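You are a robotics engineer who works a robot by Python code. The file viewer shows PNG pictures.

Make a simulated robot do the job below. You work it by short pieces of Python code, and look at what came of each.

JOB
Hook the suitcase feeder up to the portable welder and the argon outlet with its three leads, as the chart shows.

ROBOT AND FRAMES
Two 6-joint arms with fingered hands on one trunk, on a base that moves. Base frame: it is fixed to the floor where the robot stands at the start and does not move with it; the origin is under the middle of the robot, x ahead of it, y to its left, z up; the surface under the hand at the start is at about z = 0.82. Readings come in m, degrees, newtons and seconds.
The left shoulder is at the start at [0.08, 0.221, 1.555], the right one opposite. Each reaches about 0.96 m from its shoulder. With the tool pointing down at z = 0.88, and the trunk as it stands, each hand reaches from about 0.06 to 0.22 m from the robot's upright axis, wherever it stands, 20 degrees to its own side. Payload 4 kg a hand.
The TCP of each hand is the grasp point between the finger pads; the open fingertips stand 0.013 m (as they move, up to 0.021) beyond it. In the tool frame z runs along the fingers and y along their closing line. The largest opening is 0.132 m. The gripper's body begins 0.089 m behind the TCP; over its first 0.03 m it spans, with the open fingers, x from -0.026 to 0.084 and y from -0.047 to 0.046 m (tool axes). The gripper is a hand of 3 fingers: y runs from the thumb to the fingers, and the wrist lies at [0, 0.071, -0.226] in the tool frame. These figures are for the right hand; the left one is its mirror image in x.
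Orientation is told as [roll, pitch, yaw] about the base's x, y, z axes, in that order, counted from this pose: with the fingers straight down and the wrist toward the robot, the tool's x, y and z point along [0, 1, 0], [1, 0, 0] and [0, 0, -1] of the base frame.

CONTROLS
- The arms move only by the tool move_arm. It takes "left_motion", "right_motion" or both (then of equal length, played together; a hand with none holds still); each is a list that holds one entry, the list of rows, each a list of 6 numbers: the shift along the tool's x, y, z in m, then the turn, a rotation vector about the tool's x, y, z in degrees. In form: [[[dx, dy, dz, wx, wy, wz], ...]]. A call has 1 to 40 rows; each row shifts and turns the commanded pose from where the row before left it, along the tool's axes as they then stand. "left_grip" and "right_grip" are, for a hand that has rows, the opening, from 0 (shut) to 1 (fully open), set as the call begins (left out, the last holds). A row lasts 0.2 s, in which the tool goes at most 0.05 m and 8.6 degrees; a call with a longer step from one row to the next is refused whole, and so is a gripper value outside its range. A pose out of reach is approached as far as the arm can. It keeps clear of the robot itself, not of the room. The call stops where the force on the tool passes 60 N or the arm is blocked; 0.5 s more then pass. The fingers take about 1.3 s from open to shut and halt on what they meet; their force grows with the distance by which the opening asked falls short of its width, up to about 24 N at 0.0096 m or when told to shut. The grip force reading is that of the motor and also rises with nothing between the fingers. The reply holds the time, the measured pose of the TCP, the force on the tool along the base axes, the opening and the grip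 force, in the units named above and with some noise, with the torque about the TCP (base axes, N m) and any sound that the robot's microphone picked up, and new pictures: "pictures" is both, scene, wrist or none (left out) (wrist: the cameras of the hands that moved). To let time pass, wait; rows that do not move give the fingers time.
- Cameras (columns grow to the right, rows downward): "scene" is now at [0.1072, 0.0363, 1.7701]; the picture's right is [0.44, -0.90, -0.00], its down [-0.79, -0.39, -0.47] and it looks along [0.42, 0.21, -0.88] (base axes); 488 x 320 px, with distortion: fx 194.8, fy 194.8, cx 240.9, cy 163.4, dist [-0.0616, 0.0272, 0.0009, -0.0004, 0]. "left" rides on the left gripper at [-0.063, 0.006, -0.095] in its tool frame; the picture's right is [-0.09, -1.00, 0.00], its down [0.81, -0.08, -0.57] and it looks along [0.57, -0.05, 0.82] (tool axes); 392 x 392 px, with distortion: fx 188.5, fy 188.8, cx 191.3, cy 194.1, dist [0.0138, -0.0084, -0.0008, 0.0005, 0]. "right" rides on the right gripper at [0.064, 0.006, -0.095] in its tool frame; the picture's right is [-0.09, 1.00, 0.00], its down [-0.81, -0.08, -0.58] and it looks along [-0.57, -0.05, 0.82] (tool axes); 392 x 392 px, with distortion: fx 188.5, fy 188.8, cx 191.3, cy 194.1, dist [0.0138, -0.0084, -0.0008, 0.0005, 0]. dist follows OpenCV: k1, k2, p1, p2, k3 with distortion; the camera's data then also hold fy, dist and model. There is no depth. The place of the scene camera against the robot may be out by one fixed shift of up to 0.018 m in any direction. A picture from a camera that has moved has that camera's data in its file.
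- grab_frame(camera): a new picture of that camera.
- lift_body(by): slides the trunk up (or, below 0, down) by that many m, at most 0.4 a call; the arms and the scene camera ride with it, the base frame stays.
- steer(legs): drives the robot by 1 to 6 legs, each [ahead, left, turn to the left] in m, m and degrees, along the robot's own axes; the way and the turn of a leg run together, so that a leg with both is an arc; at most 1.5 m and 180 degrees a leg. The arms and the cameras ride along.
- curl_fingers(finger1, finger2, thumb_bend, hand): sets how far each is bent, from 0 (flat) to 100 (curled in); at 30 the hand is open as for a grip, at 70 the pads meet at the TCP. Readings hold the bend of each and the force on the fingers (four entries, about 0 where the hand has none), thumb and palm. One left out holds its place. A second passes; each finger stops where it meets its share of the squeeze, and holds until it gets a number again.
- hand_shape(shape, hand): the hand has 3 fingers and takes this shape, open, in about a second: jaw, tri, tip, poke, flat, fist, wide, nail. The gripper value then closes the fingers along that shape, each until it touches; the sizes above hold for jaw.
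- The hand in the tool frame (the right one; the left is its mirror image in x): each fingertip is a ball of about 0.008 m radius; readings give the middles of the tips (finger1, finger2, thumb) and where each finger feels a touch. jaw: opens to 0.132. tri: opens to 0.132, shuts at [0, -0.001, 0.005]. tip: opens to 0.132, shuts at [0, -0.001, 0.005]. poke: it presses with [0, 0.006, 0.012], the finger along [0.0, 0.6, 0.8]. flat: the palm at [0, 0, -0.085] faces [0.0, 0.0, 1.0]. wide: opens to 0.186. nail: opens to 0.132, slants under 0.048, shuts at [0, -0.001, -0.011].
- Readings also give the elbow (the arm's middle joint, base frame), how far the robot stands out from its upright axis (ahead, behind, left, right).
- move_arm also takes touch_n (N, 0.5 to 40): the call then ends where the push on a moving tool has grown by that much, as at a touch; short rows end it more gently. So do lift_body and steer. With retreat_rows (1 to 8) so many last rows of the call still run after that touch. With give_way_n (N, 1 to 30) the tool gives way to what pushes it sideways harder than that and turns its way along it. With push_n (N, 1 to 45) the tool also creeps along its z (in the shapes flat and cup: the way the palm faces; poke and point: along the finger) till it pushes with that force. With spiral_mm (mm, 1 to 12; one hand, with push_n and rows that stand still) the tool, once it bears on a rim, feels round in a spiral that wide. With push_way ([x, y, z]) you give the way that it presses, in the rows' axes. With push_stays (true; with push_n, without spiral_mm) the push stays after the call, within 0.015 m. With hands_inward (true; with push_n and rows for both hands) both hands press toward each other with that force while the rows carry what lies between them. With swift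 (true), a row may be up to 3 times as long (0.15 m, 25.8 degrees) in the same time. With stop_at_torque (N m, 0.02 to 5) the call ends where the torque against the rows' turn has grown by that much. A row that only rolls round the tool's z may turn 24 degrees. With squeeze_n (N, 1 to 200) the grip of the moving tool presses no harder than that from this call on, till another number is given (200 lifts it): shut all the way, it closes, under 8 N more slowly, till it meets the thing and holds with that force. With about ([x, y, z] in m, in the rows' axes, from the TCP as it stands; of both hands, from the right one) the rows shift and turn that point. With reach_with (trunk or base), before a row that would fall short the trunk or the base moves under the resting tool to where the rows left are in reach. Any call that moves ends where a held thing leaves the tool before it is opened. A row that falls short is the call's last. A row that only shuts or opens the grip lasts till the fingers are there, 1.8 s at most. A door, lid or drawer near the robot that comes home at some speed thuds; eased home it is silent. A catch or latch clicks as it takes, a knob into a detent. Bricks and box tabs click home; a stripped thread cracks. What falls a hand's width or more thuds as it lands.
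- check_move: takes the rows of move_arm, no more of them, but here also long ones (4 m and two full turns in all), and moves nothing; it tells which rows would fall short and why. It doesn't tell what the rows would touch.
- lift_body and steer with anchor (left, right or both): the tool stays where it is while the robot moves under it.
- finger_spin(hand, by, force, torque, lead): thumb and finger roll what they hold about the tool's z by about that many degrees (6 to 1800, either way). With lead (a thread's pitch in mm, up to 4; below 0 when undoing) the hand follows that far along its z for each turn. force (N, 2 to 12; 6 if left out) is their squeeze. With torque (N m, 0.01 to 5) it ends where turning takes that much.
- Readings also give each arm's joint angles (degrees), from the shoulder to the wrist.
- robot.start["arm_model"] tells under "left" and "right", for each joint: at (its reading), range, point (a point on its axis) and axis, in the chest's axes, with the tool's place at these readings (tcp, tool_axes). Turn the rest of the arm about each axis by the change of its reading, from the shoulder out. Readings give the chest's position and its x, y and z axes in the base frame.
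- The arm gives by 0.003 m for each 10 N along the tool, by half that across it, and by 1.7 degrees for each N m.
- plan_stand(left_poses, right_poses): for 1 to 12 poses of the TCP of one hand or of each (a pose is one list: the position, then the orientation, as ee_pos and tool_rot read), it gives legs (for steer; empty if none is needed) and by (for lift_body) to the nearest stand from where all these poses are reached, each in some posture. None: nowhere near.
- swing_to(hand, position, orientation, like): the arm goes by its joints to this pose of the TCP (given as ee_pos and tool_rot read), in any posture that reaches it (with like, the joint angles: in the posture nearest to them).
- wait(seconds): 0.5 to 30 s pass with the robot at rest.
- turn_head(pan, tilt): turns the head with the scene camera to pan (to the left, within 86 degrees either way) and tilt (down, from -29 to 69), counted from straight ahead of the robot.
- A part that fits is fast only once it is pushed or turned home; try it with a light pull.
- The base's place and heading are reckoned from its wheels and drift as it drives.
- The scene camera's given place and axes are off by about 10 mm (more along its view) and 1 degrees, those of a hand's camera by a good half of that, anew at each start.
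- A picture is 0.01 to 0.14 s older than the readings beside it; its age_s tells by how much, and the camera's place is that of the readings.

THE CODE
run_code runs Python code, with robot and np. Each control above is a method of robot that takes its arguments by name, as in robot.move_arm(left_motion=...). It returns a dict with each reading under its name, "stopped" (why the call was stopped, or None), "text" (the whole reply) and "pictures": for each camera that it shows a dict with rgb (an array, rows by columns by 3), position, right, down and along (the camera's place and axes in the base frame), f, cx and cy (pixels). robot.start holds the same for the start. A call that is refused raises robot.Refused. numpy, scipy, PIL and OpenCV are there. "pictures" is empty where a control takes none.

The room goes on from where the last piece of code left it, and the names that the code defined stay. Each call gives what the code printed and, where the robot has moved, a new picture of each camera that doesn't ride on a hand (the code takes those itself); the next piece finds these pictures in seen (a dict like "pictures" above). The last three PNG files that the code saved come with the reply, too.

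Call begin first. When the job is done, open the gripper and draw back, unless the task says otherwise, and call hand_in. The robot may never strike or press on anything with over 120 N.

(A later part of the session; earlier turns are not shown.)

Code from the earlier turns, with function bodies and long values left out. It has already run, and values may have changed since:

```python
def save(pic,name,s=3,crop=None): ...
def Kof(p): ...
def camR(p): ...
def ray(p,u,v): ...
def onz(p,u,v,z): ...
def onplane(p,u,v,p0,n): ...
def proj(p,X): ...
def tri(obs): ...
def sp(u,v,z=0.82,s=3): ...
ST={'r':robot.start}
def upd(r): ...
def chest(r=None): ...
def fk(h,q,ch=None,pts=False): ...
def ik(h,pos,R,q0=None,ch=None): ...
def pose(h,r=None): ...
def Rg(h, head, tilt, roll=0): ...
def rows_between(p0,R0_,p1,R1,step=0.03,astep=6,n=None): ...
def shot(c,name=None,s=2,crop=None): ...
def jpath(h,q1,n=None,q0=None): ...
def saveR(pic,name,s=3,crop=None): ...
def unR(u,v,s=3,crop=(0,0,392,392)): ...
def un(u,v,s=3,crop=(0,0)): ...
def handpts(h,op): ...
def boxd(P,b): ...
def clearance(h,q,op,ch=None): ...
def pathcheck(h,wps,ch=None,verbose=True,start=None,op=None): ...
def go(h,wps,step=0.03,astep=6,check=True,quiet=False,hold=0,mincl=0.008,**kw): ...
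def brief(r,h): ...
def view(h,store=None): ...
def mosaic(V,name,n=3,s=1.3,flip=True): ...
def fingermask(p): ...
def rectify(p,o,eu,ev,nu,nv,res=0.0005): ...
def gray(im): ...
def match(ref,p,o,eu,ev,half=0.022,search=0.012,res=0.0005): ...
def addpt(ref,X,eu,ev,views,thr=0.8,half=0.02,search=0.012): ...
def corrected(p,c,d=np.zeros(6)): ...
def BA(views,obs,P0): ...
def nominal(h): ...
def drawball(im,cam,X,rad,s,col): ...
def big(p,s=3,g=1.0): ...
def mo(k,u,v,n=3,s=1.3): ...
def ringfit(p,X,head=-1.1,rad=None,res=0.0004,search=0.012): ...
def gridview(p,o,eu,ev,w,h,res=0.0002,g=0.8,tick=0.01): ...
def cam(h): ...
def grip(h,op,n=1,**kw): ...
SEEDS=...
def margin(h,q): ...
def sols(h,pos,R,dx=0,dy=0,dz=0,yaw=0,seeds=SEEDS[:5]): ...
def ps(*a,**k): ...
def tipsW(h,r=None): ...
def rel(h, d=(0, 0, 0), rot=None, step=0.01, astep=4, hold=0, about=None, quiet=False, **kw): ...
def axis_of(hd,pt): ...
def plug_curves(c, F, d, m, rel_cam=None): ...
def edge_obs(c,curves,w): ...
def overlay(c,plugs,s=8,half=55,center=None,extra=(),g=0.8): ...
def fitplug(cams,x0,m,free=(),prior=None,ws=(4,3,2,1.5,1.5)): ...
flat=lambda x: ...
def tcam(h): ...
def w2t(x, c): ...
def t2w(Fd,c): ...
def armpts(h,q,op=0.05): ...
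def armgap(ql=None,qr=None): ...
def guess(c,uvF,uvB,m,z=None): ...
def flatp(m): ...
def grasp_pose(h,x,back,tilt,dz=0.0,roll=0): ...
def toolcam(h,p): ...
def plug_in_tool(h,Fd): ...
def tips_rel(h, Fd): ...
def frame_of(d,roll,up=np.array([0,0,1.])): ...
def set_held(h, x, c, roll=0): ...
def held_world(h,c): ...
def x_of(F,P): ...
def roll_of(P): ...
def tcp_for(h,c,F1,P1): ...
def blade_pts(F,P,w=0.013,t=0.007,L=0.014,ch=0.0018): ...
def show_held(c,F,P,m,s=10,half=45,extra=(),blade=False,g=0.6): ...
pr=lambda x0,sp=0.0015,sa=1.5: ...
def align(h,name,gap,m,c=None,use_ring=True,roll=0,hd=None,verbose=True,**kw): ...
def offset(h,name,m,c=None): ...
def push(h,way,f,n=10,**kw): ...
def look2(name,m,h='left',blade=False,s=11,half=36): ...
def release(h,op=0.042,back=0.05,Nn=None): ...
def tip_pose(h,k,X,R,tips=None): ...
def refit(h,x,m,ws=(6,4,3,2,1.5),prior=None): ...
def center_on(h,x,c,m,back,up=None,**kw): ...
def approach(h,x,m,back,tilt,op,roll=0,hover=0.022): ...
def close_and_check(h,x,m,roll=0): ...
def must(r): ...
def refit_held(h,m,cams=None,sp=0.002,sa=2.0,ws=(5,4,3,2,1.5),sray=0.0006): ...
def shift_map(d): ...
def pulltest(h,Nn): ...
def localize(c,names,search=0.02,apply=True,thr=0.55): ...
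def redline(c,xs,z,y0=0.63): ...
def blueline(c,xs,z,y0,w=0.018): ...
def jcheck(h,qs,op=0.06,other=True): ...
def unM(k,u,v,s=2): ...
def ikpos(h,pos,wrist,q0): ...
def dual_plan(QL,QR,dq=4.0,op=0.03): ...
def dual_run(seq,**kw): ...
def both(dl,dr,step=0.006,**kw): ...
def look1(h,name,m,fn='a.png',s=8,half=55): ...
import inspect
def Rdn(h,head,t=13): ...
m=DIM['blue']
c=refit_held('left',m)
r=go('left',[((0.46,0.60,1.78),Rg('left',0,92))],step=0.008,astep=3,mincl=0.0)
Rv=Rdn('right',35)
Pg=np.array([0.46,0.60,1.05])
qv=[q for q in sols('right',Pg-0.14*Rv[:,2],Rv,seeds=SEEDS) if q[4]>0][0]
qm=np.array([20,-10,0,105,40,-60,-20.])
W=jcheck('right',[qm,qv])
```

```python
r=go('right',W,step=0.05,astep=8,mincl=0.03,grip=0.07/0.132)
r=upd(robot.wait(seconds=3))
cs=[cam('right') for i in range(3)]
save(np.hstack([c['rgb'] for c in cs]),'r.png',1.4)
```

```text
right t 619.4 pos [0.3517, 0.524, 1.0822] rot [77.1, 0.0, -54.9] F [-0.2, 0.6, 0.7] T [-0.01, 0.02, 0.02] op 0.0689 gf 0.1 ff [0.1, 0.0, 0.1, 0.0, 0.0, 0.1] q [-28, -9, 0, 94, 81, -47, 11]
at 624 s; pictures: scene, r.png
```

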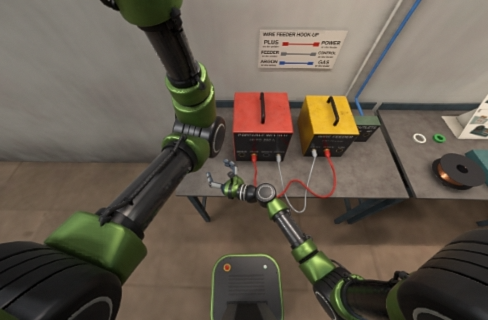

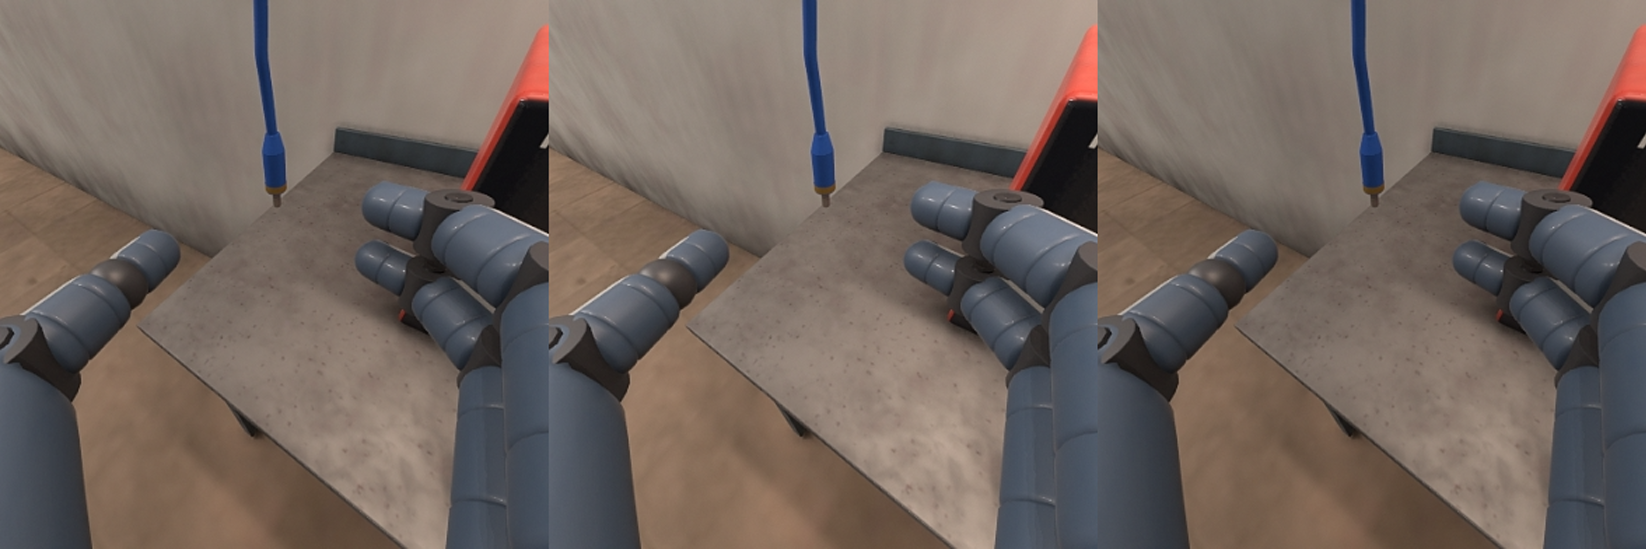

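```python
u_=axis_of(35,0);Qv=np.array([[0,0,-1.],np.cross(-u_,[0,0,-1.]),-u_]);print(np.linalg.det(Qv))
def pseudo(c):
    k=dict(c)
    for n in('position','right','down','along'): k[n]=Qv@np.array(c[n])
    return k
c=cs[-1];k=pseudo(c)
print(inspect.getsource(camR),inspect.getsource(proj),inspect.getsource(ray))
# first guess: face at pixel (276/1.4,190/1.4), tail at (274/1.4,133/1.4)
oF,dF=ray(k,276/1.4,187/1.4);oB,dB=ray(k,274/1.4,133/1.4)
best=min(((abs(np.linalg.norm((oF+dF*t)-(oB+dB*((oF+dF*t)[2]-oB[2])/dB[2]))-m['C']),t) for t in np.arange(0.1,0.5,0.001)))
x0=np.r_[oF+dF*best[1],0,0];print(best,Qv.T@x0[:3])
vp=lambda x:np.array([x[3]/2.,x[4]/1.0])
x,_,e=fitplug([k],x0,m,prior=vp,ws=(4,3,2,1.5));print(x,e,Qv.T@x[:3])
save(overlay(k,[(x,m)])[::-1,::-1],'a.png',1)
```

```text
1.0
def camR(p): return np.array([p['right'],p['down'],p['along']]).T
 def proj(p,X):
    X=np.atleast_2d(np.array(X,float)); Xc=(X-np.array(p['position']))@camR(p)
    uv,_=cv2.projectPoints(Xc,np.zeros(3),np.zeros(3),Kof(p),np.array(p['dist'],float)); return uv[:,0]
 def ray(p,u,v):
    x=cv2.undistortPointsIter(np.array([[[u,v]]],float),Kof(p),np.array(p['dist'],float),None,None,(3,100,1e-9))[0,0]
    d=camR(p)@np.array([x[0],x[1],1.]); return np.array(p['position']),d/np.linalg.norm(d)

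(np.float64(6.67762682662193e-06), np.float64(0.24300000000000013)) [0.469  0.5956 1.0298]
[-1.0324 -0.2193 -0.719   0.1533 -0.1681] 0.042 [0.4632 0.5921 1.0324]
at 624 s; pictures: a.png
```

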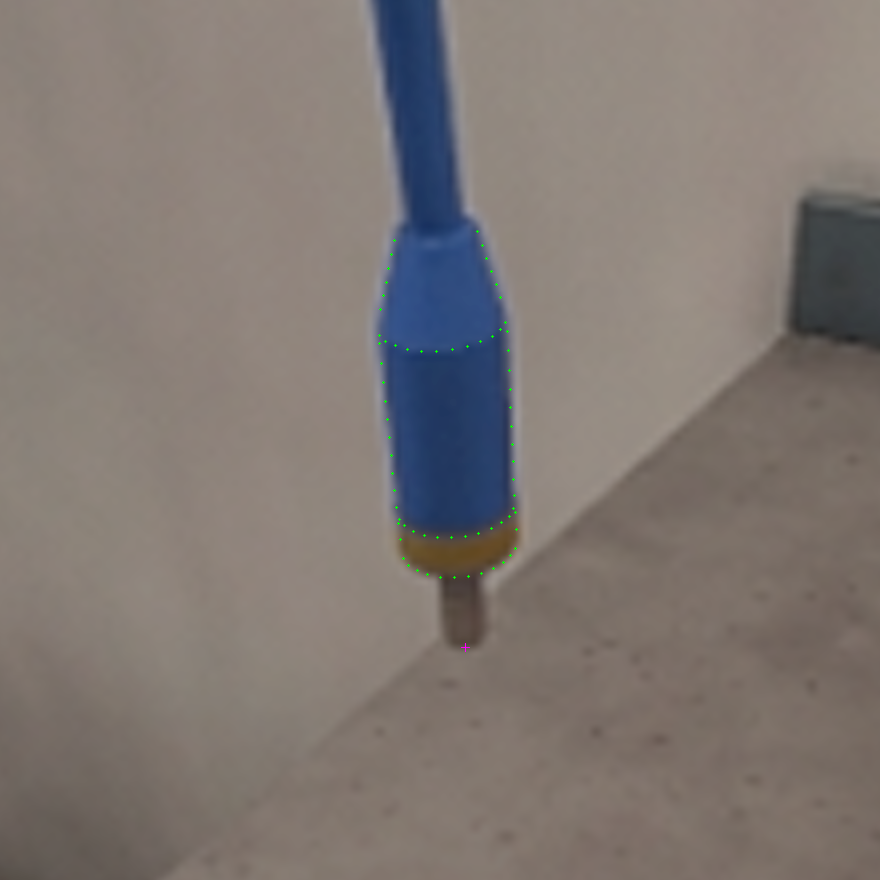

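```python
def tips_v(h,x,k):
    F,d=plug_in_tool(h,w2t(x,k));p,R=pose(h);up=R.T@(-u_);l=np.cross(up,d);l/=np.linalg.norm(l);u=np.cross(d,l)
    T=np.array(ST['r'][h+'_fingertips'])-F
    return (np.c_[-T@d,T@l,T@u]*1000).round(1)
def refit_v(x,ws=(6,4,3,2,1.5)):
    k=pseudo(cam('right'));x,_,e=fitplug([k],x,m,prior=vp,ws=ws);print(Qv.T@x[:3],x[3:],e,tips_v('right',x,k).tolist());return x,k
def center_v(x,k,back,up,**kw):
    t=tips_v('right',x,k)/1000;bk=(t[0,0]+t[1,0])/2;lf=((t[0,1]+t[1,1])/2+t[2,1])/2;u=((t[0,2]+t[1,2])/2+t[2,2])/2
    return rel('right',Qv.T@np.array([bk-back,-lf,up-u]),quiet=True,hold=3,**kw)
Rv=Rdn('right',35,9);Fw=Qv.T@x[:3];k0=k
r=go('right',(Fw+[0,0,0.021]-0.06*u_,Rv),step=0.012,mincl=0.0,grip=0.05/0.132,hold=3)
x,k=refit_v(x,(8,6,4,3,2,1.5));k1=k
center_v(x,k,0.021,0.02,step=0.008)
x,k=refit_v(x);k2=k
xs,ms,e=fitplug([k0,k1,k2],x,m,prior=vp,ws=(3,2,1.5));print('stereo',Qv.T@xs[:3],xs[3:],e)
save(overlay(k,[(x,m)])[::-1,::-1],'a.png',1)
```

```text
right t 626.0 pos [0.411, 0.5561, 1.0539] rot [80.8, 0.1, -55.0] F [0.0, 0.1, -0.4] T [0.0, 0.02, -0.05] op 0.05 gf 0.2 ff [0.0, 0.1, 0.1, 0.1, 0.0, 0.0] q [-28, 3, 0, 74, 93, -47, -5]  
[0.4634 0.5923 1.0316] [ 0.0063 -0.1612] 0.018 [[34.2, 34.7, 55.4], [10.3, 36.2, 59.5], [23.3, -31.4, 58.5]]
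[0.4652 0.5924 1.0325] [-0.1795 -0.2618] 0.015 [[33.8, 32.3, 17.8], [9.9, 33.9, 22.0], [22.6, -33.8, 21.0]]
stereo [0.4674 0.5944 1.0294] [0.5571 1.3988] 0.254
at 629 s; pictures: scene, a.png
```

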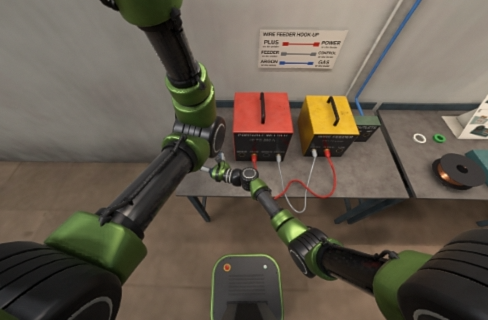

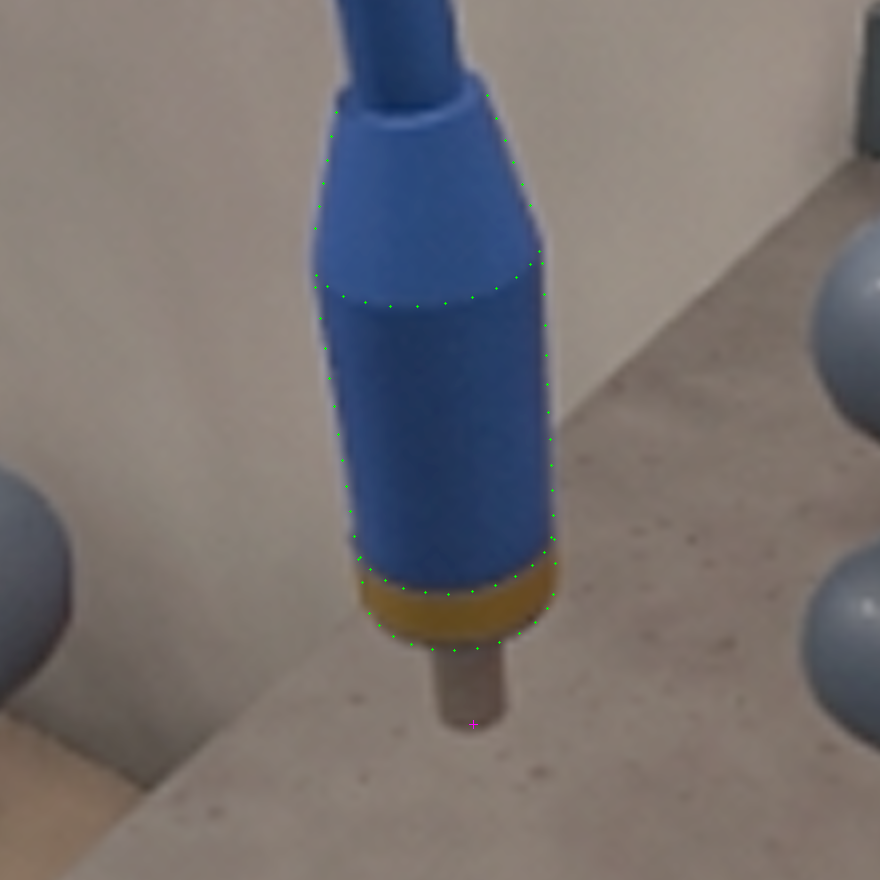

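```python
center_v(x,k,0.021,-0.0005,step=0.005,grip=0.034/0.132)
x,k=refit_v(x)
t=tips_v('right',x,k);u=((t[0,2]+t[1,2])/2+t[2,2])/2;bk=(t[0,0]+t[1,0])/2
if abs(u+0.5)>0.9 or abs(bk-21)>1.2:
    center_v(x,k,0.021,-0.0005,step=0.002);x,k=refit_v(x)
save(overlay(k,[(x,m)])[::-1,::-1],'a.png',1)
```

```text
[0.4643 0.5939 1.0321] [-0.3292 -0.1103] 0.031 [[32.6, 26.2, -2.1], [8.5, 27.1, 2.6], [20.2, -25.2, 0.4]]
at 631 s; pictures: scene, a.png
```

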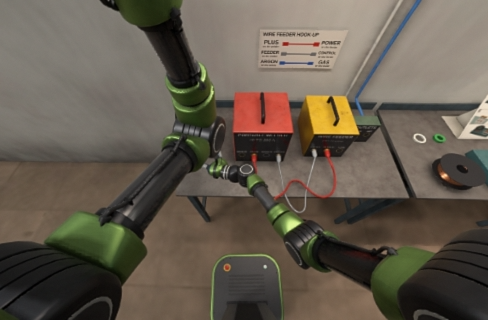

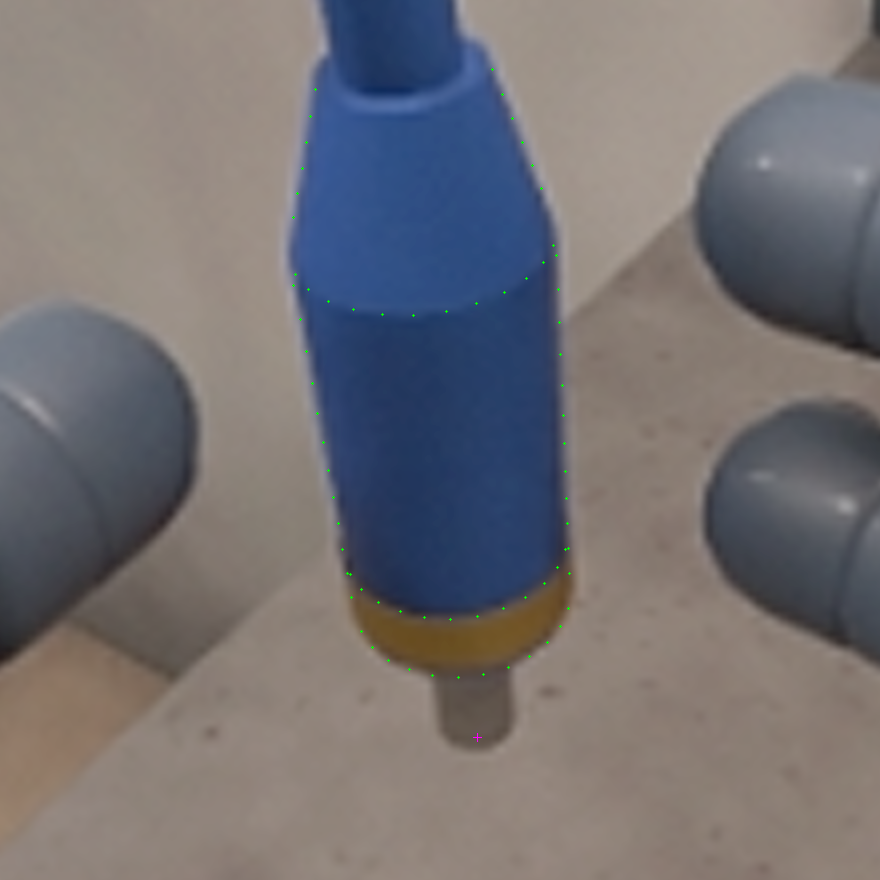

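```python
r=rel('right',np.array([0,0,0.0008])+0.0004*u_,step=0.001,quiet=True,hold=2)
r=grip('right',0.0,5,squeeze_n=200);brief(r,'right')
r=upd(robot.wait(seconds=1.5));brief(r,'right')
vp=lambda x:np.array([x[3]/4.,x[4]/2.0])
x,k=refit_v(x);set_held('right',x,k,0);print(ST['r']['right_touch'])
save(overlay(k,[(x,m)])[::-1,::-1],'a.png',1)
```

```text
right t 634.2 pos [0.4586, 0.592, 1.0528] rot [80.8, 0.1, -55.0] F [0.1, 0.5, 0.3] T [0.0, 0.0, 0.0] op 0.0002 gf 23.9 ff [0.1, 0.1, 0.0, 0.0, 0.0, 0.1] q [-30, 13, 0, 61, 96, -46, -10]  
right t 635.8 pos [0.4586, 0.592, 1.0528] rot [80.8, 0.1, -55.0] F [-0.2, -0.3, 0.0] T [-0.04, 0.01, -0.03] op 0.0002 gf 23.9 ff [0.0, 0.0, 0.0, 0.1, 0.0, 0.1] q [-30, 13, 0, 61, 96, -46, -10]  
[0.463  0.5934 1.0364] [-0.7603 -2.796 ] 0.163 [[29.8, 4.0, -4.9], [5.3, 3.2, -0.6], [17.7, 0.2, 0.7]]
Traceback (most recent call last):
  File "code129", line 5, in <module>
    x,k=refit_v(x);set_held('right',x,k,0);print(ST['r']['right_touch'])
                                                 ~~~~~~~^^^^^^^^^^^^^^^
KeyError: 'right_touch'
at 636 s; pictures: scene
```

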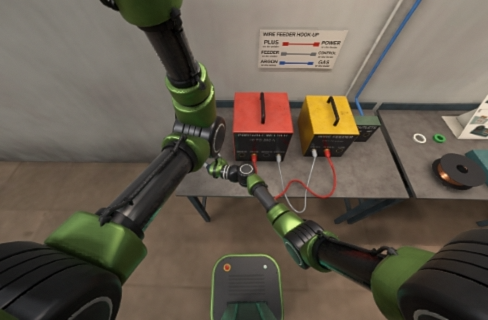

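```python
c=cam('right');save(c,'r.png',2.5);brief(ST['r'],'left')
```

```text
left t 636.8 pos [0.4599, 0.6024, 1.779] rot [92.0, -0.1, -89.8] F [0.6, -0.2, -0.8] T [-0.01, -0.01, 0.05] op 0.014 gf 23.7 ff [10.4, 11.5, 0.1, 0.0, 21.7, 0.1] q [-18, 62, 0, 130, -59, -94, -99]
at 637 s; pictures: scene, r.png
```

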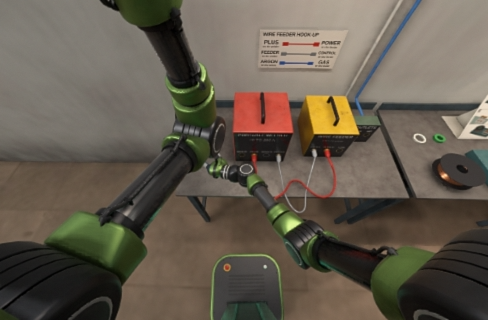

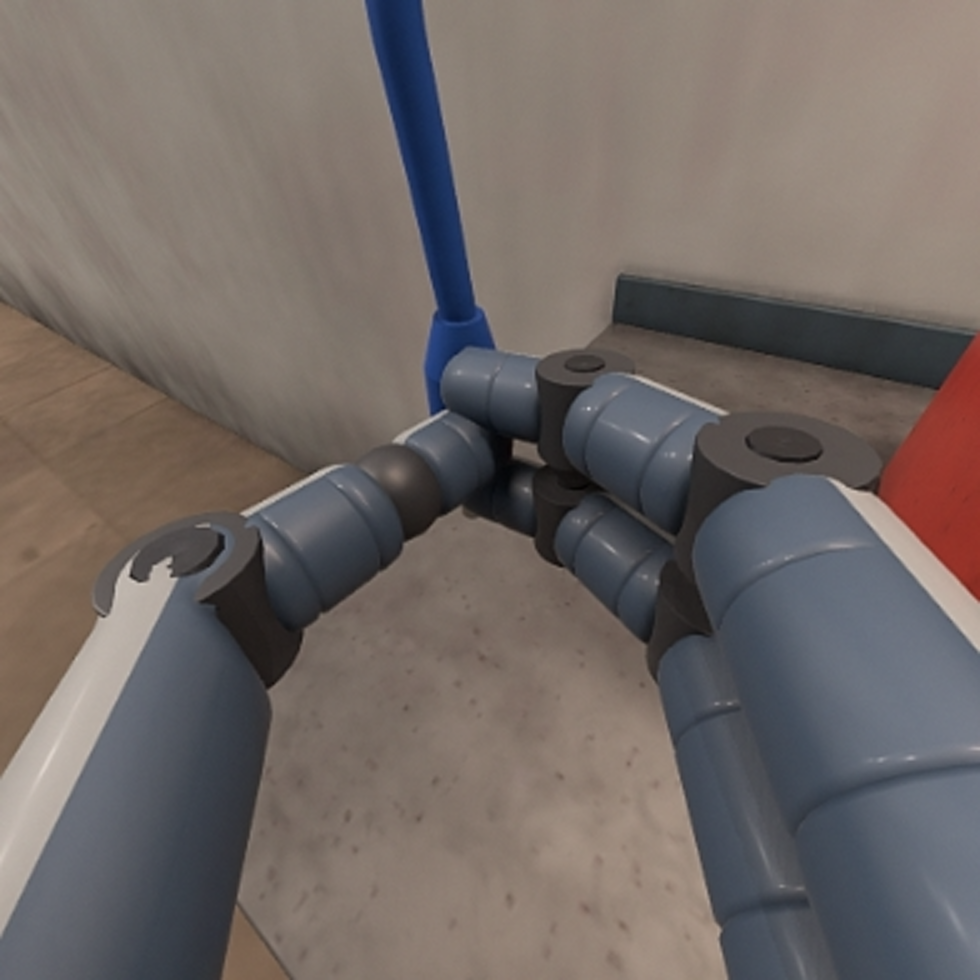

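```python
r=grip('right',0.034,3);r=upd(robot.wait(seconds=4))
vp=lambda x:np.array([x[3]/2.,x[4]/1.0])
x=np.r_[Qv@np.array([0.4643,0.5939,1.0321]),0,0]
x,k=refit_v(x)
p,R=pose('right');r=go('right',(p,Rdn('right',35,6)),mincl=0,hold=2,quiet=True)
x,k=refit_v(x)
center_v(x,k,0.0215,-0.002,step=0.002,grip=0.026/0.132);r=upd(robot.wait(seconds=1))
x,k=refit_v(x)
save(overlay(k,[(x,m)])[::-1,::-1],'a.png',1)
```

```text
[0.4665 0.5965 1.0327] [-2.6067 -0.1712] 0.123 [[34.4, 26.0, -0.7], [10.6, 26.8, 2.5], [19.6, -24.6, 2.1]]
[0.4646 0.5939 1.0325] [-2.6883 -0.1544] 0.01 [[35.2, 26.6, -0.2], [11.3, 27.5, 1.7], [20.1, -24.0, 1.9]]
[0.4633 0.5964 1.0316] [-2.7696 -0.5003] 0.039 [[32.2, 20.7, -6.5], [9.1, 22.9, -2.9], [17.8, -20.5, -4.0]]
at 648 s; pictures: scene, a.png
```

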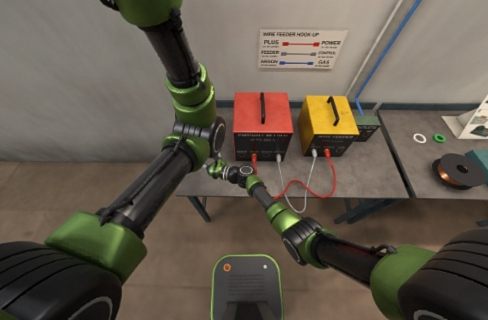

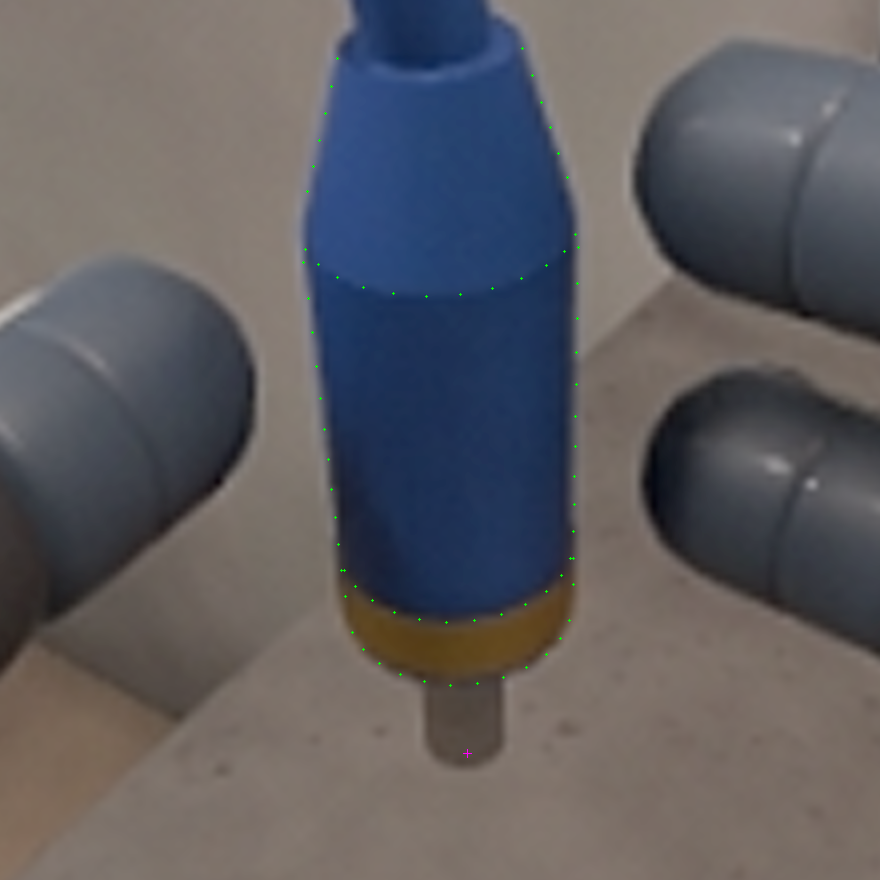

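```python
for i in range(5):
    r=upd(robot.wait(seconds=0.7));x,k=refit_v(x,(3,2,1.5,1.5))
```

```text
[0.4633 0.5964 1.0316] [-2.777  -0.4504] 0.021 [[32.3, 20.7, -6.5], [9.1, 22.9, -2.8], [17.9, -20.5, -4.0]]
[0.4632 0.5964 1.0316] [-2.7967 -0.4472] 0.028 [[32.2, 20.7, -6.6], [9.1, 22.9, -2.9], [17.8, -20.6, -4.1]]
[0.4633 0.5964 1.0315] [-2.7713 -0.3958] 0.023 [[32.3, 20.7, -6.5], [9.1, 22.9, -2.9], [17.9, -20.6, -4.0]]
[0.4632 0.5963 1.0316] [-2.7541 -0.4179] 0.023 [[32.2, 20.7, -6.5], [9.1, 22.9, -2.9], [17.9, -20.6, -4.1]]
[0.4633 0.5964 1.0316] [-2.7764 -0.4392] 0.021 [[32.3, 20.7, -6.5], [9.1, 23.0, -2.8], [17.9, -20.5, -4.0]]
at 654 s; pictures: scene
```

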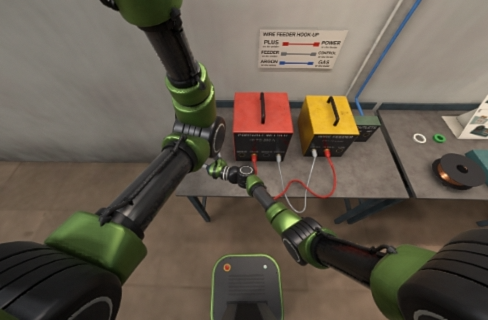

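```python
r=rel('right',-0.0022*u_+np.array([0,0,0.001]),step=0.001,quiet=True,hold=3)
x,k=refit_v(x,(4,3,2,1.5))
r=grip('right',0.0,5,squeeze_n=5);brief(r,'right')
vp=lambda x:np.array([x[3]/4.,x[4]/2.0])
x,k=refit_v(x);print(ST['r'].get('right_touch'),ST['r']['right_fingertips'])
save(overlay(k,[(x,m)])[::-1,::-1],'a.png',1)
```

```text
[0.462  0.5951 1.0329] [-3.2036 -0.1648] 0.04 [[33.9, 20.1, -4.4], [10.7, 22.5, -0.9], [19.2, -21.0, -2.0]]
right t 657.9 pos [0.4584, 0.5944, 1.0521] rot [84.3, -0.1, -55.1] F [-0.1, 0.1, 1.7] T [0.01, 0.05, -0.01] op 0.0123 gf 4.6 ff [2.4, 1.7, 0.0, 0.0, 3.9, 0.0] q [-30, 14, 0, 57, 102, -47, -18]  
[0.4629 0.597  1.0325] [-2.5718 -1.2587] 0.042 [[34.0, 14.4, -3.4], [10.2, 15.0, 0.0], [21.0, -14.5, -0.4]]
[[0.0095, 0.0065, 0.0061], [-0.0106, 0.0062, 0.0083], [0.0001, -0.0096, 0.0069]] [[0.0121, 0.0132, 0.0055], [-0.0119, 0.0128, 0.005], [0.0002, -0.0162, 0.0039]]
at 658 s; pictures: scene, a.png
```

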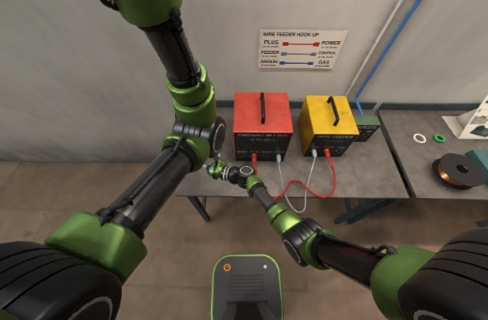

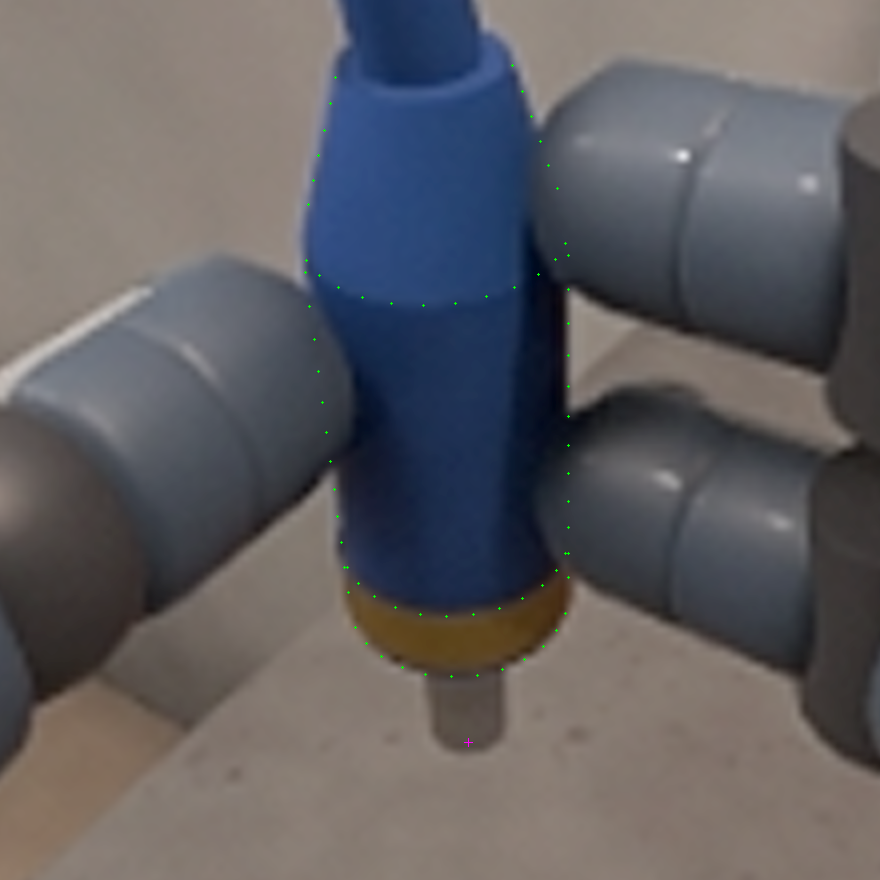

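```python
def touchavg(n=5):
    T={'left':[],'right':[]};G={'left':[],'right':[]}
    for i in range(n):
        r=upd(robot.wait(seconds=0.5))
        for h in T:
            t=r.get(h+'_touch')
            if t is not None and len(t)==3 and all(q is not None for q in t): T[h].append(t);G[h].append(r[h+'_fingertips'])
    for h in T:
        if T[h]: print(h,'touch-tip mm',((np.mean(T[h],0)-np.mean(G[h],0))*1000).round(1).tolist(),'sd',(np.std(T[h],0).mean()*1000).round(2),'tips',(np.mean(G[h],0)*1000).round(1).tolist())
touchavg()
```

```text
left touch-tip mm [[1.5, -5.3, 1.1], [-1.8, -4.8, 1.1], [-0.5, 6.7, 2.0]] sd 0.32 tips [[-11.6, 14.3, 3.8], [12.6, 13.0, 5.0], [0.4, -15.5, 2.9]]
right touch-tip mm [[-1.8, -6.3, 0.5], [1.3, -6.0, 3.0], [-0.5, 6.0, 3.2]] sd 0.33 tips [[12.1, 13.2, 5.5], [-11.9, 12.8, 5.0], [0.2, -16.2, 3.9]]
at 661 s; pictures: scene
```

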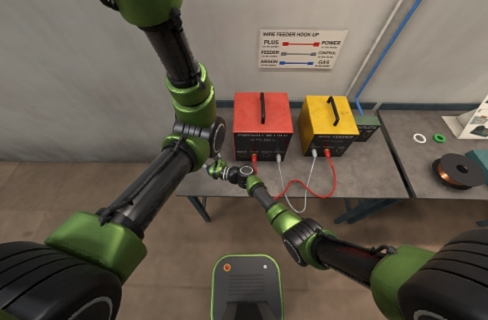

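```python
r=grip('right',0.026,3);r=upd(robot.wait(seconds=2.5))
vp=lambda x:np.array([x[3]/3.,x[4]/1.0])
x,k=refit_v(x)
center_v(x,k,0.0225,-0.0060,step=0.001);r=upd(robot.wait(seconds=0.5))
x,k=refit_v(x)
r=grip('right',0.0,5,squeeze_n=5);brief(r,'right')
vp=lambda x:np.array([x[3]/4.,x[4]/2.0])
x,k=refit_v(x);touchavg(4)
save(overlay(k,[(x,m)])[::-1,::-1],'a.png',1)
c=cam('left');F,P=held_world('left',c);save(show_held(c,F,P,m,8,55),'b.png',1)
```

```text
[0.4636 0.5942 1.0328] [-2.7962 -0.1813] 0.023 [[33.5, 19.5, -3.8], [10.3, 20.2, -1.4], [19.8, -22.9, -1.3]]
[0.4644 0.5952 1.0321] [-3.0281  0.1641] 0.03 [[33.4, 21.3, -7.0], [10.2, 22.1, -4.6], [19.5, -21.0, -4.5]]
right t 670.0 pos [0.4625, 0.5937, 1.0513] rot [84.3, -0.1, -55.1] F [1.8, 0.2, -0.4] T [-0.02, 0.03, 0.0] op 0.0131 gf 5.3 ff [3.0, 2.9, 0.1, 0.0, 5.7, 0.0] q [-30, 15, 0, 56, 102, -47, -19]  
[0.4648 0.5954 1.0318] [-3.5506 -0.3989] 0.048 [[33.5, 15.1, -6.5], [10.2, 15.7, -4.6], [20.0, -14.8, -4.9]]
left touch-tip mm [[1.6, -5.3, 1.3], [-1.5, -4.8, 0.1], [-0.3, 6.6, 0.7]] sd 0.32 tips [[-11.6, 14.3, 3.8], [12.6, 13.0, 5.0], [0.4, -15.5, 2.9]]
right touch-tip mm [[-1.4, -6.2, 0.4], [0.8, -6.5, 0.1], [0.2, 6.1, 0.2]] sd 0.34 tips [[11.7, 15.3, 5.3], [-11.7, 14.4, 5.9], [-0.1, -15.4, 4.9]]
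at 673 s; pictures: scene, a.png, b.png
```

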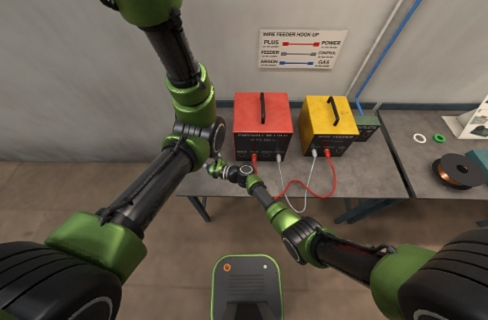

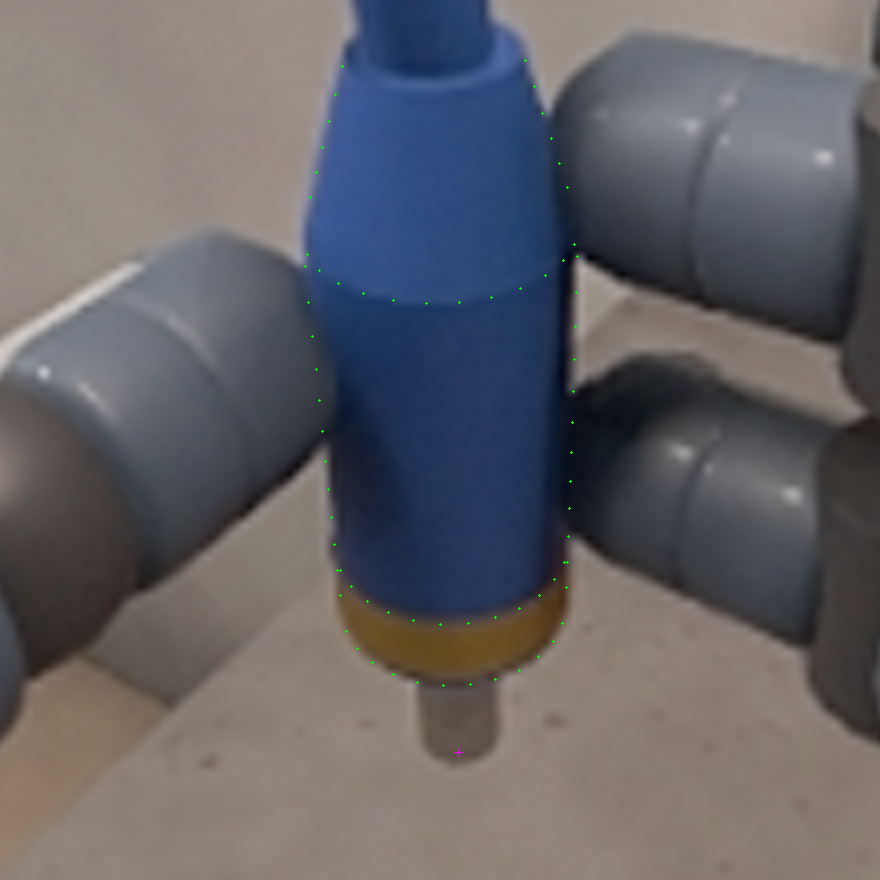

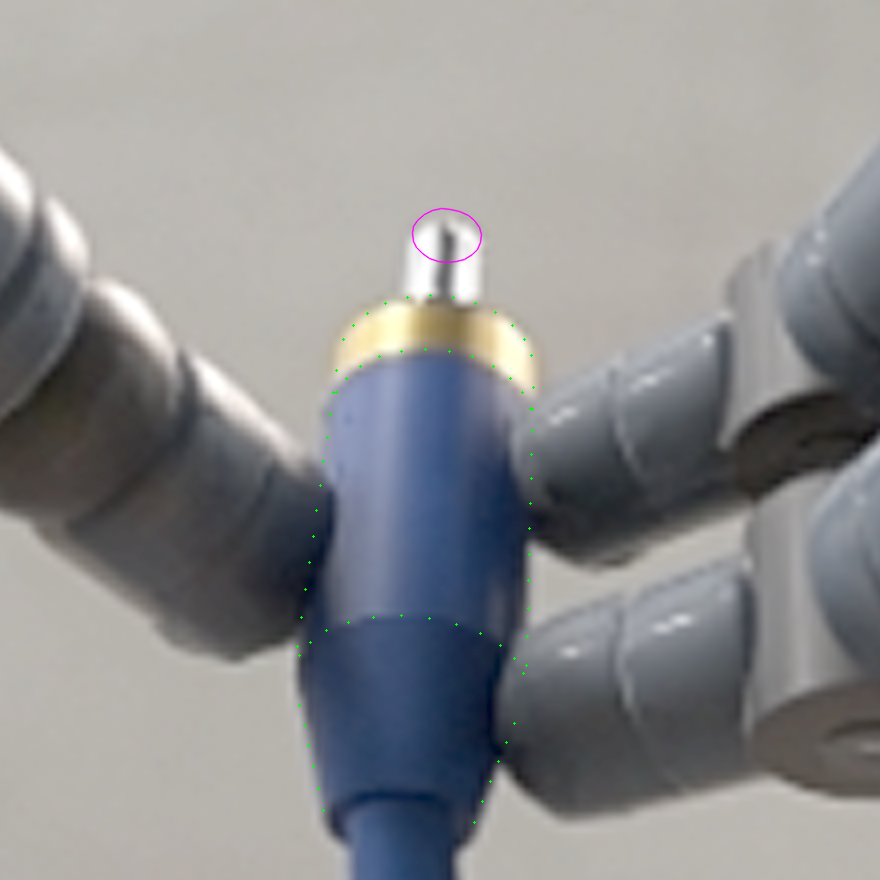

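```python
for sq in(12,18,200):
    r=grip('right',0.0,4,squeeze_n=sq);brief(r,'right')
    x,k=refit_v(x,(3,2,1.5,1.5))
    if r['right_opening']<0.008: break
touchavg(4);x,k=refit_v(x,(3,2,1.5,1.5))
save(overlay(k,[(x,m)])[::-1,::-1],'a.png',1)
```

```text
right t 673.9 pos [0.4625, 0.5937, 1.0513] rot [84.3, -0.1, -55.1] F [0.4, -1.0, 0.1] T [0.02, -0.04, -0.01] op 0.0131 gf 11.6 ff [5.3, 5.7, 0.0, 0.0, 11.1, 0.0] q [-30, 15, 0, 56, 102, -47, -19]  
[0.4641 0.5951 1.0325] [-3.6899 -0.4799] 0.18 [[33.3, 14.0, -7.2], [9.4, 15.6, -4.1], [19.4, -14.6, -5.7]]
right t 675.3 pos [0.4625, 0.5937, 1.0513] rot [84.3, -0.1, -55.1] F [-0.5, -0.4, 0.3] T [0.0, 0.01, 0.03] op 0.013 gf 18.2 ff [8.9, 9.0, 0.0, 0.1, 17.6, 0.0] q [-30, 15, 0, 56, 102, -47, -19]  
[0.4642 0.595  1.0317] [-3.75   0.865] 0.05 [[34.2, 13.7, -6.4], [10.2, 15.4, -3.8], [21.5, -13.8, -2.6]]
right t 676.7 pos [0.4625, 0.5937, 1.0513] rot [84.3, -0.1, -55.1] F [0.3, -0.5, 0.1] T [0.0, 0.01, 0.0] op 0.0125 gf 23.9 ff [10.5, 11.5, 0.1, 0.0, 22.0, 0.0] q [-30, 15, 0, 56, 102, -47, -19]  
[0.464  0.5951 1.0322] [-3.9693  0.0307] 0.036 [[33.8, 13.8, -6.9], [9.8, 14.6, -4.0], [21.0, -13.7, -3.0]]
left touch-tip mm [[1.8, -5.4, 1.0], [-1.7, -5.2, -0.3], [-0.6, 6.5, 1.4]] sd 0.36 tips [[-11.6, 14.3, 3.8], [12.6, 13.0, 5.0], [0.4, -15.5, 2.9]]
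right touch-tip mm [[-2.3, -4.8, 1.3], [0.8, -5.2, 1.3], [-1.0, 5.5, 2.7]] sd 0.29 tips [[12.1, 14.0, 5.1], [-12.0, 13.2, 4.6], [0.9, -14.3, 2.2]]
[0.4641 0.5951 1.0323] [-3.8168 -0.2844] 0.078 [[33.6, 13.8, -7.1], [9.7, 14.6, -4.0], [20.9, -13.7, -3.0]]
at 680 s; pictures: scene, a.png
```

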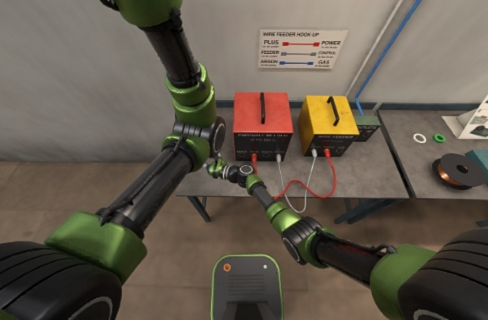

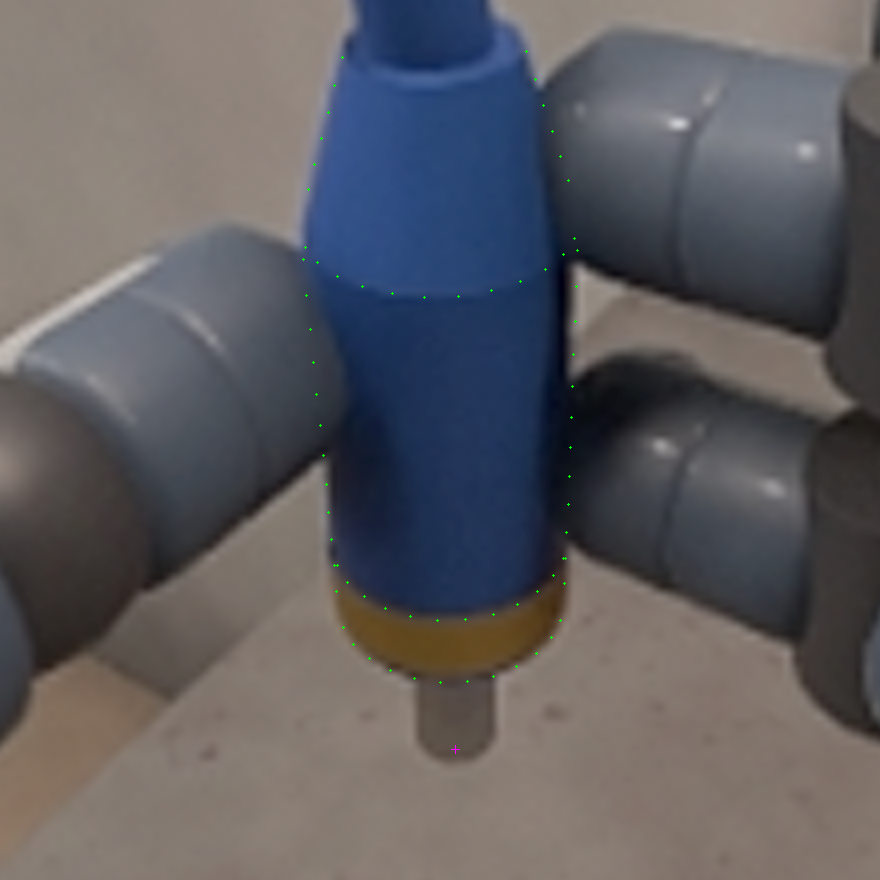

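```python
sc=1.04;mR={kk:v*sc for kk,v in m.items()}
xr=x.copy();xr[:3]=k['position']+(x[:3]-k['position'])*sc
set_held('right',xr,k,0);print(tips_v('right',xr,k))
c=cam('left');F,P=held_world('left',c);print('left plug',F,P[:,0])
qL=sols('left',(0.41,0.68,1.29),Rg('left',0,55))[0];print(qL,ps('left',(0.41,0.68,1.29),Rg('left',0,55)))
print(ps('right',(0.41,0.34,1.29),Rg('right',0,55)))
qR=[q for q in sols('right',(0.41,0.34,1.29),Rg('right',0,55)) if q[5]<0][0]
q0=np.array(ST['r']['right_joint angles'])
for t in np.linspace(0,1,7):
    p,R=fk('right',q0+(qR-q0)*t);print(round(t,2),p.round(2),'z',R[:,2].round(2),'tail',R[:,0].round(2))
```

```text
[[ 36.9  13.8  -3.8]
 [ 12.9  14.6  -0.8]
 [ 24.2 -13.7   0.2]]
left plug [0.4653 0.6024 1.8017] [0.0405 0.043  0.9983]
[ -3.6695  -1.1407   0.     136.991  -43.3465 -84.8134 -82.0624] [[-4, -1, 137, -43, -85, -82], [-4, -1, 137, 137, 85, 98]]
[[-37, 9, 124, -66, -103, -67], [-37, 9, 124, 114, 103, 113]]
0.0 [0.46 0.59 1.05] z [ 0.81  0.57 -0.1 ] tail [0.08 0.06 1.  ]
0.17 [0.41 0.64 1.11] z [0.6  0.8  0.05] tail [-0.46  0.29  0.84]
0.33 [0.38 0.65 1.12] z [ 0.36  0.93 -0.04] tail [-0.84  0.35  0.41]
0.5 [0.38 0.62 1.12] z [ 0.29  0.91 -0.3 ] tail [-0.96  0.27 -0.08]
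0.67 [0.4  0.55 1.14] z [ 0.41  0.73 -0.55] tail [-0.87  0.14 -0.47]
0.83 [0.43 0.45 1.2 ] z [ 0.65  0.41 -0.64] tail [-0.71  0.03 -0.7 ]
1.0 [0.41 0.34 1.29] z [ 0.82 -0.   -0.57] tail [-0.57 -0.   -0.82]
at 680 s; pictures: scene
```

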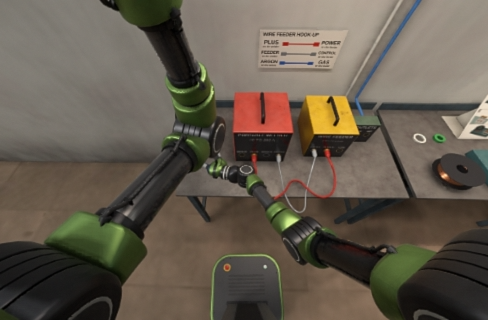

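```python
def qsol(h,p,R,q0=None):
    q,e=ik(h,np.array(p,float),R,q0);assert e<0.001,(h,p,e,q);return q
QL=[];q=None
for p,t in(((0.46,0.64,1.70),88),((0.46,0.69,1.62),82),((0.44,0.70,1.52),75),((0.42,0.68,1.29),55)):
    q=qsol('left',p,Rg('left',0,t),q);QL.append(q)
QR=[q0+(qR-q0)*t for t in(0.2,0.55,0.82,1.0)]
seq=dual_plan(QL,QR,dq=3.0)
print([round(float(np.linalg.norm(fk('left',a)[0]-fk('right',b)[0])),2) for a,b in seq[::4]])
```

```text
L [0.46 0.64 1.7 ] [-11.  50.   0. 137. -51. -96. -96.] R [0.4  0.65 1.11] [-31.  14.   0.  70.  69. -58. -28.] 12
  L [0.46 0.69 1.62] [ -2.  39.   0. 140. -42. -96. -95.] R [0.38 0.61 1.12] [-34.  12.   0.  94.  10. -78. -45.] 20
  L [0.44 0.7  1.52] [  0.  24.   0. 145. -40. -93. -93.] R [0.43 0.46 1.19] [-36.  10.   0. 112. -36. -93. -58.] 16
  L [0.42 0.68 1.29] [ -4.   0.   0. 135. -43. -85. -82.] R [0.41 0.34 1.29] [ -37.    9.    0.  124.  -66. -103.  -67.] 12
left {}
right {}
armgap 0.099 rows 60
[0.73, 0.67, 0.63, 0.59, 0.57, 0.56, 0.54, 0.53, 0.51, 0.48, 0.45, 0.42, 0.4, 0.35, 0.32, 0.34]
at 680 s; pictures: none, as the robot has not moved
```

```python
r=both(np.array([0,0,-0.03]),np.array([0,0,0.0]),step=0.006)
seq=dual_plan(QL[:2],QR[:2],dq=3.0);r=dual_run(seq)
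c=cam('right');F,P=held_world('right',c);save(show_held(c,F,P,mR,8,55),'a.png',1);saveR(c,'r.png',2)
```

```text
left t 682.6 pos [0.46, 0.5998, 1.751] rot [92.0, -0.1, -89.8] F [-0.2, 1.1, -0.5] T [0.05, 0.03, 0.0] op 0.0142 gf 24.1 ff [9.8, 11.7, 0.1, 0.1, 21.7, 0.1] q [-19, 56, 0, 133, -59, -93, -96]  
right t 682.6 pos [0.4625, 0.5937, 1.0513] rot [84.3, -0.1, -55.1] F [0.8, 0.2, 0.6] T [-0.03, 0.01, 0.01] op 0.0126 gf 23.9 ff [11.5, 11.4, 0.0, 0.0, 22.9, 0.0] q [-30, 15, 0, 56, 102, -47, -19]  
  L [0.46 0.64 1.7 ] [-11.  50.   0. 137. -51. -96. -96.] R [0.4  0.65 1.11] [-31.  14.   0.  70.  69. -58. -28.] 12
  L [0.46 0.69 1.62] [ -2.  39.   0. 140. -42. -96. -95.] R [0.38 0.61 1.12] [-34.  12.   0.  94.  10. -78. -45.] 20
left {}
right {}
armgap 0.116 rows 32
left t 689.6 pos [0.465, 0.6915, 1.6167] rot [81.9, 0.1, -90.1] F [-0.1, 0.1, -1.3] T [-0.02, -0.01, -0.01] op 0.0142 gf 24.1 ff [9.9, 11.7, 0.0, 0.2, 21.6, 0.0] q [-2, 39, 0, 140, -42, -96, -95]  
right t 689.6 pos [0.3847, 0.6072, 1.1191] rot [-27.9, -64.1, 101.4] F [-0.3, -1.0, -0.1] T [-0.04, 0.02, -0.04] op 0.0125 gf 23.6 ff [10.8, 11.0, 0.1, 0.0, 22.5, 0.0] q [-34, 12, 0, 94, 10, -78, -45]
at 690 s; pictures: scene, a.png, r.png
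```

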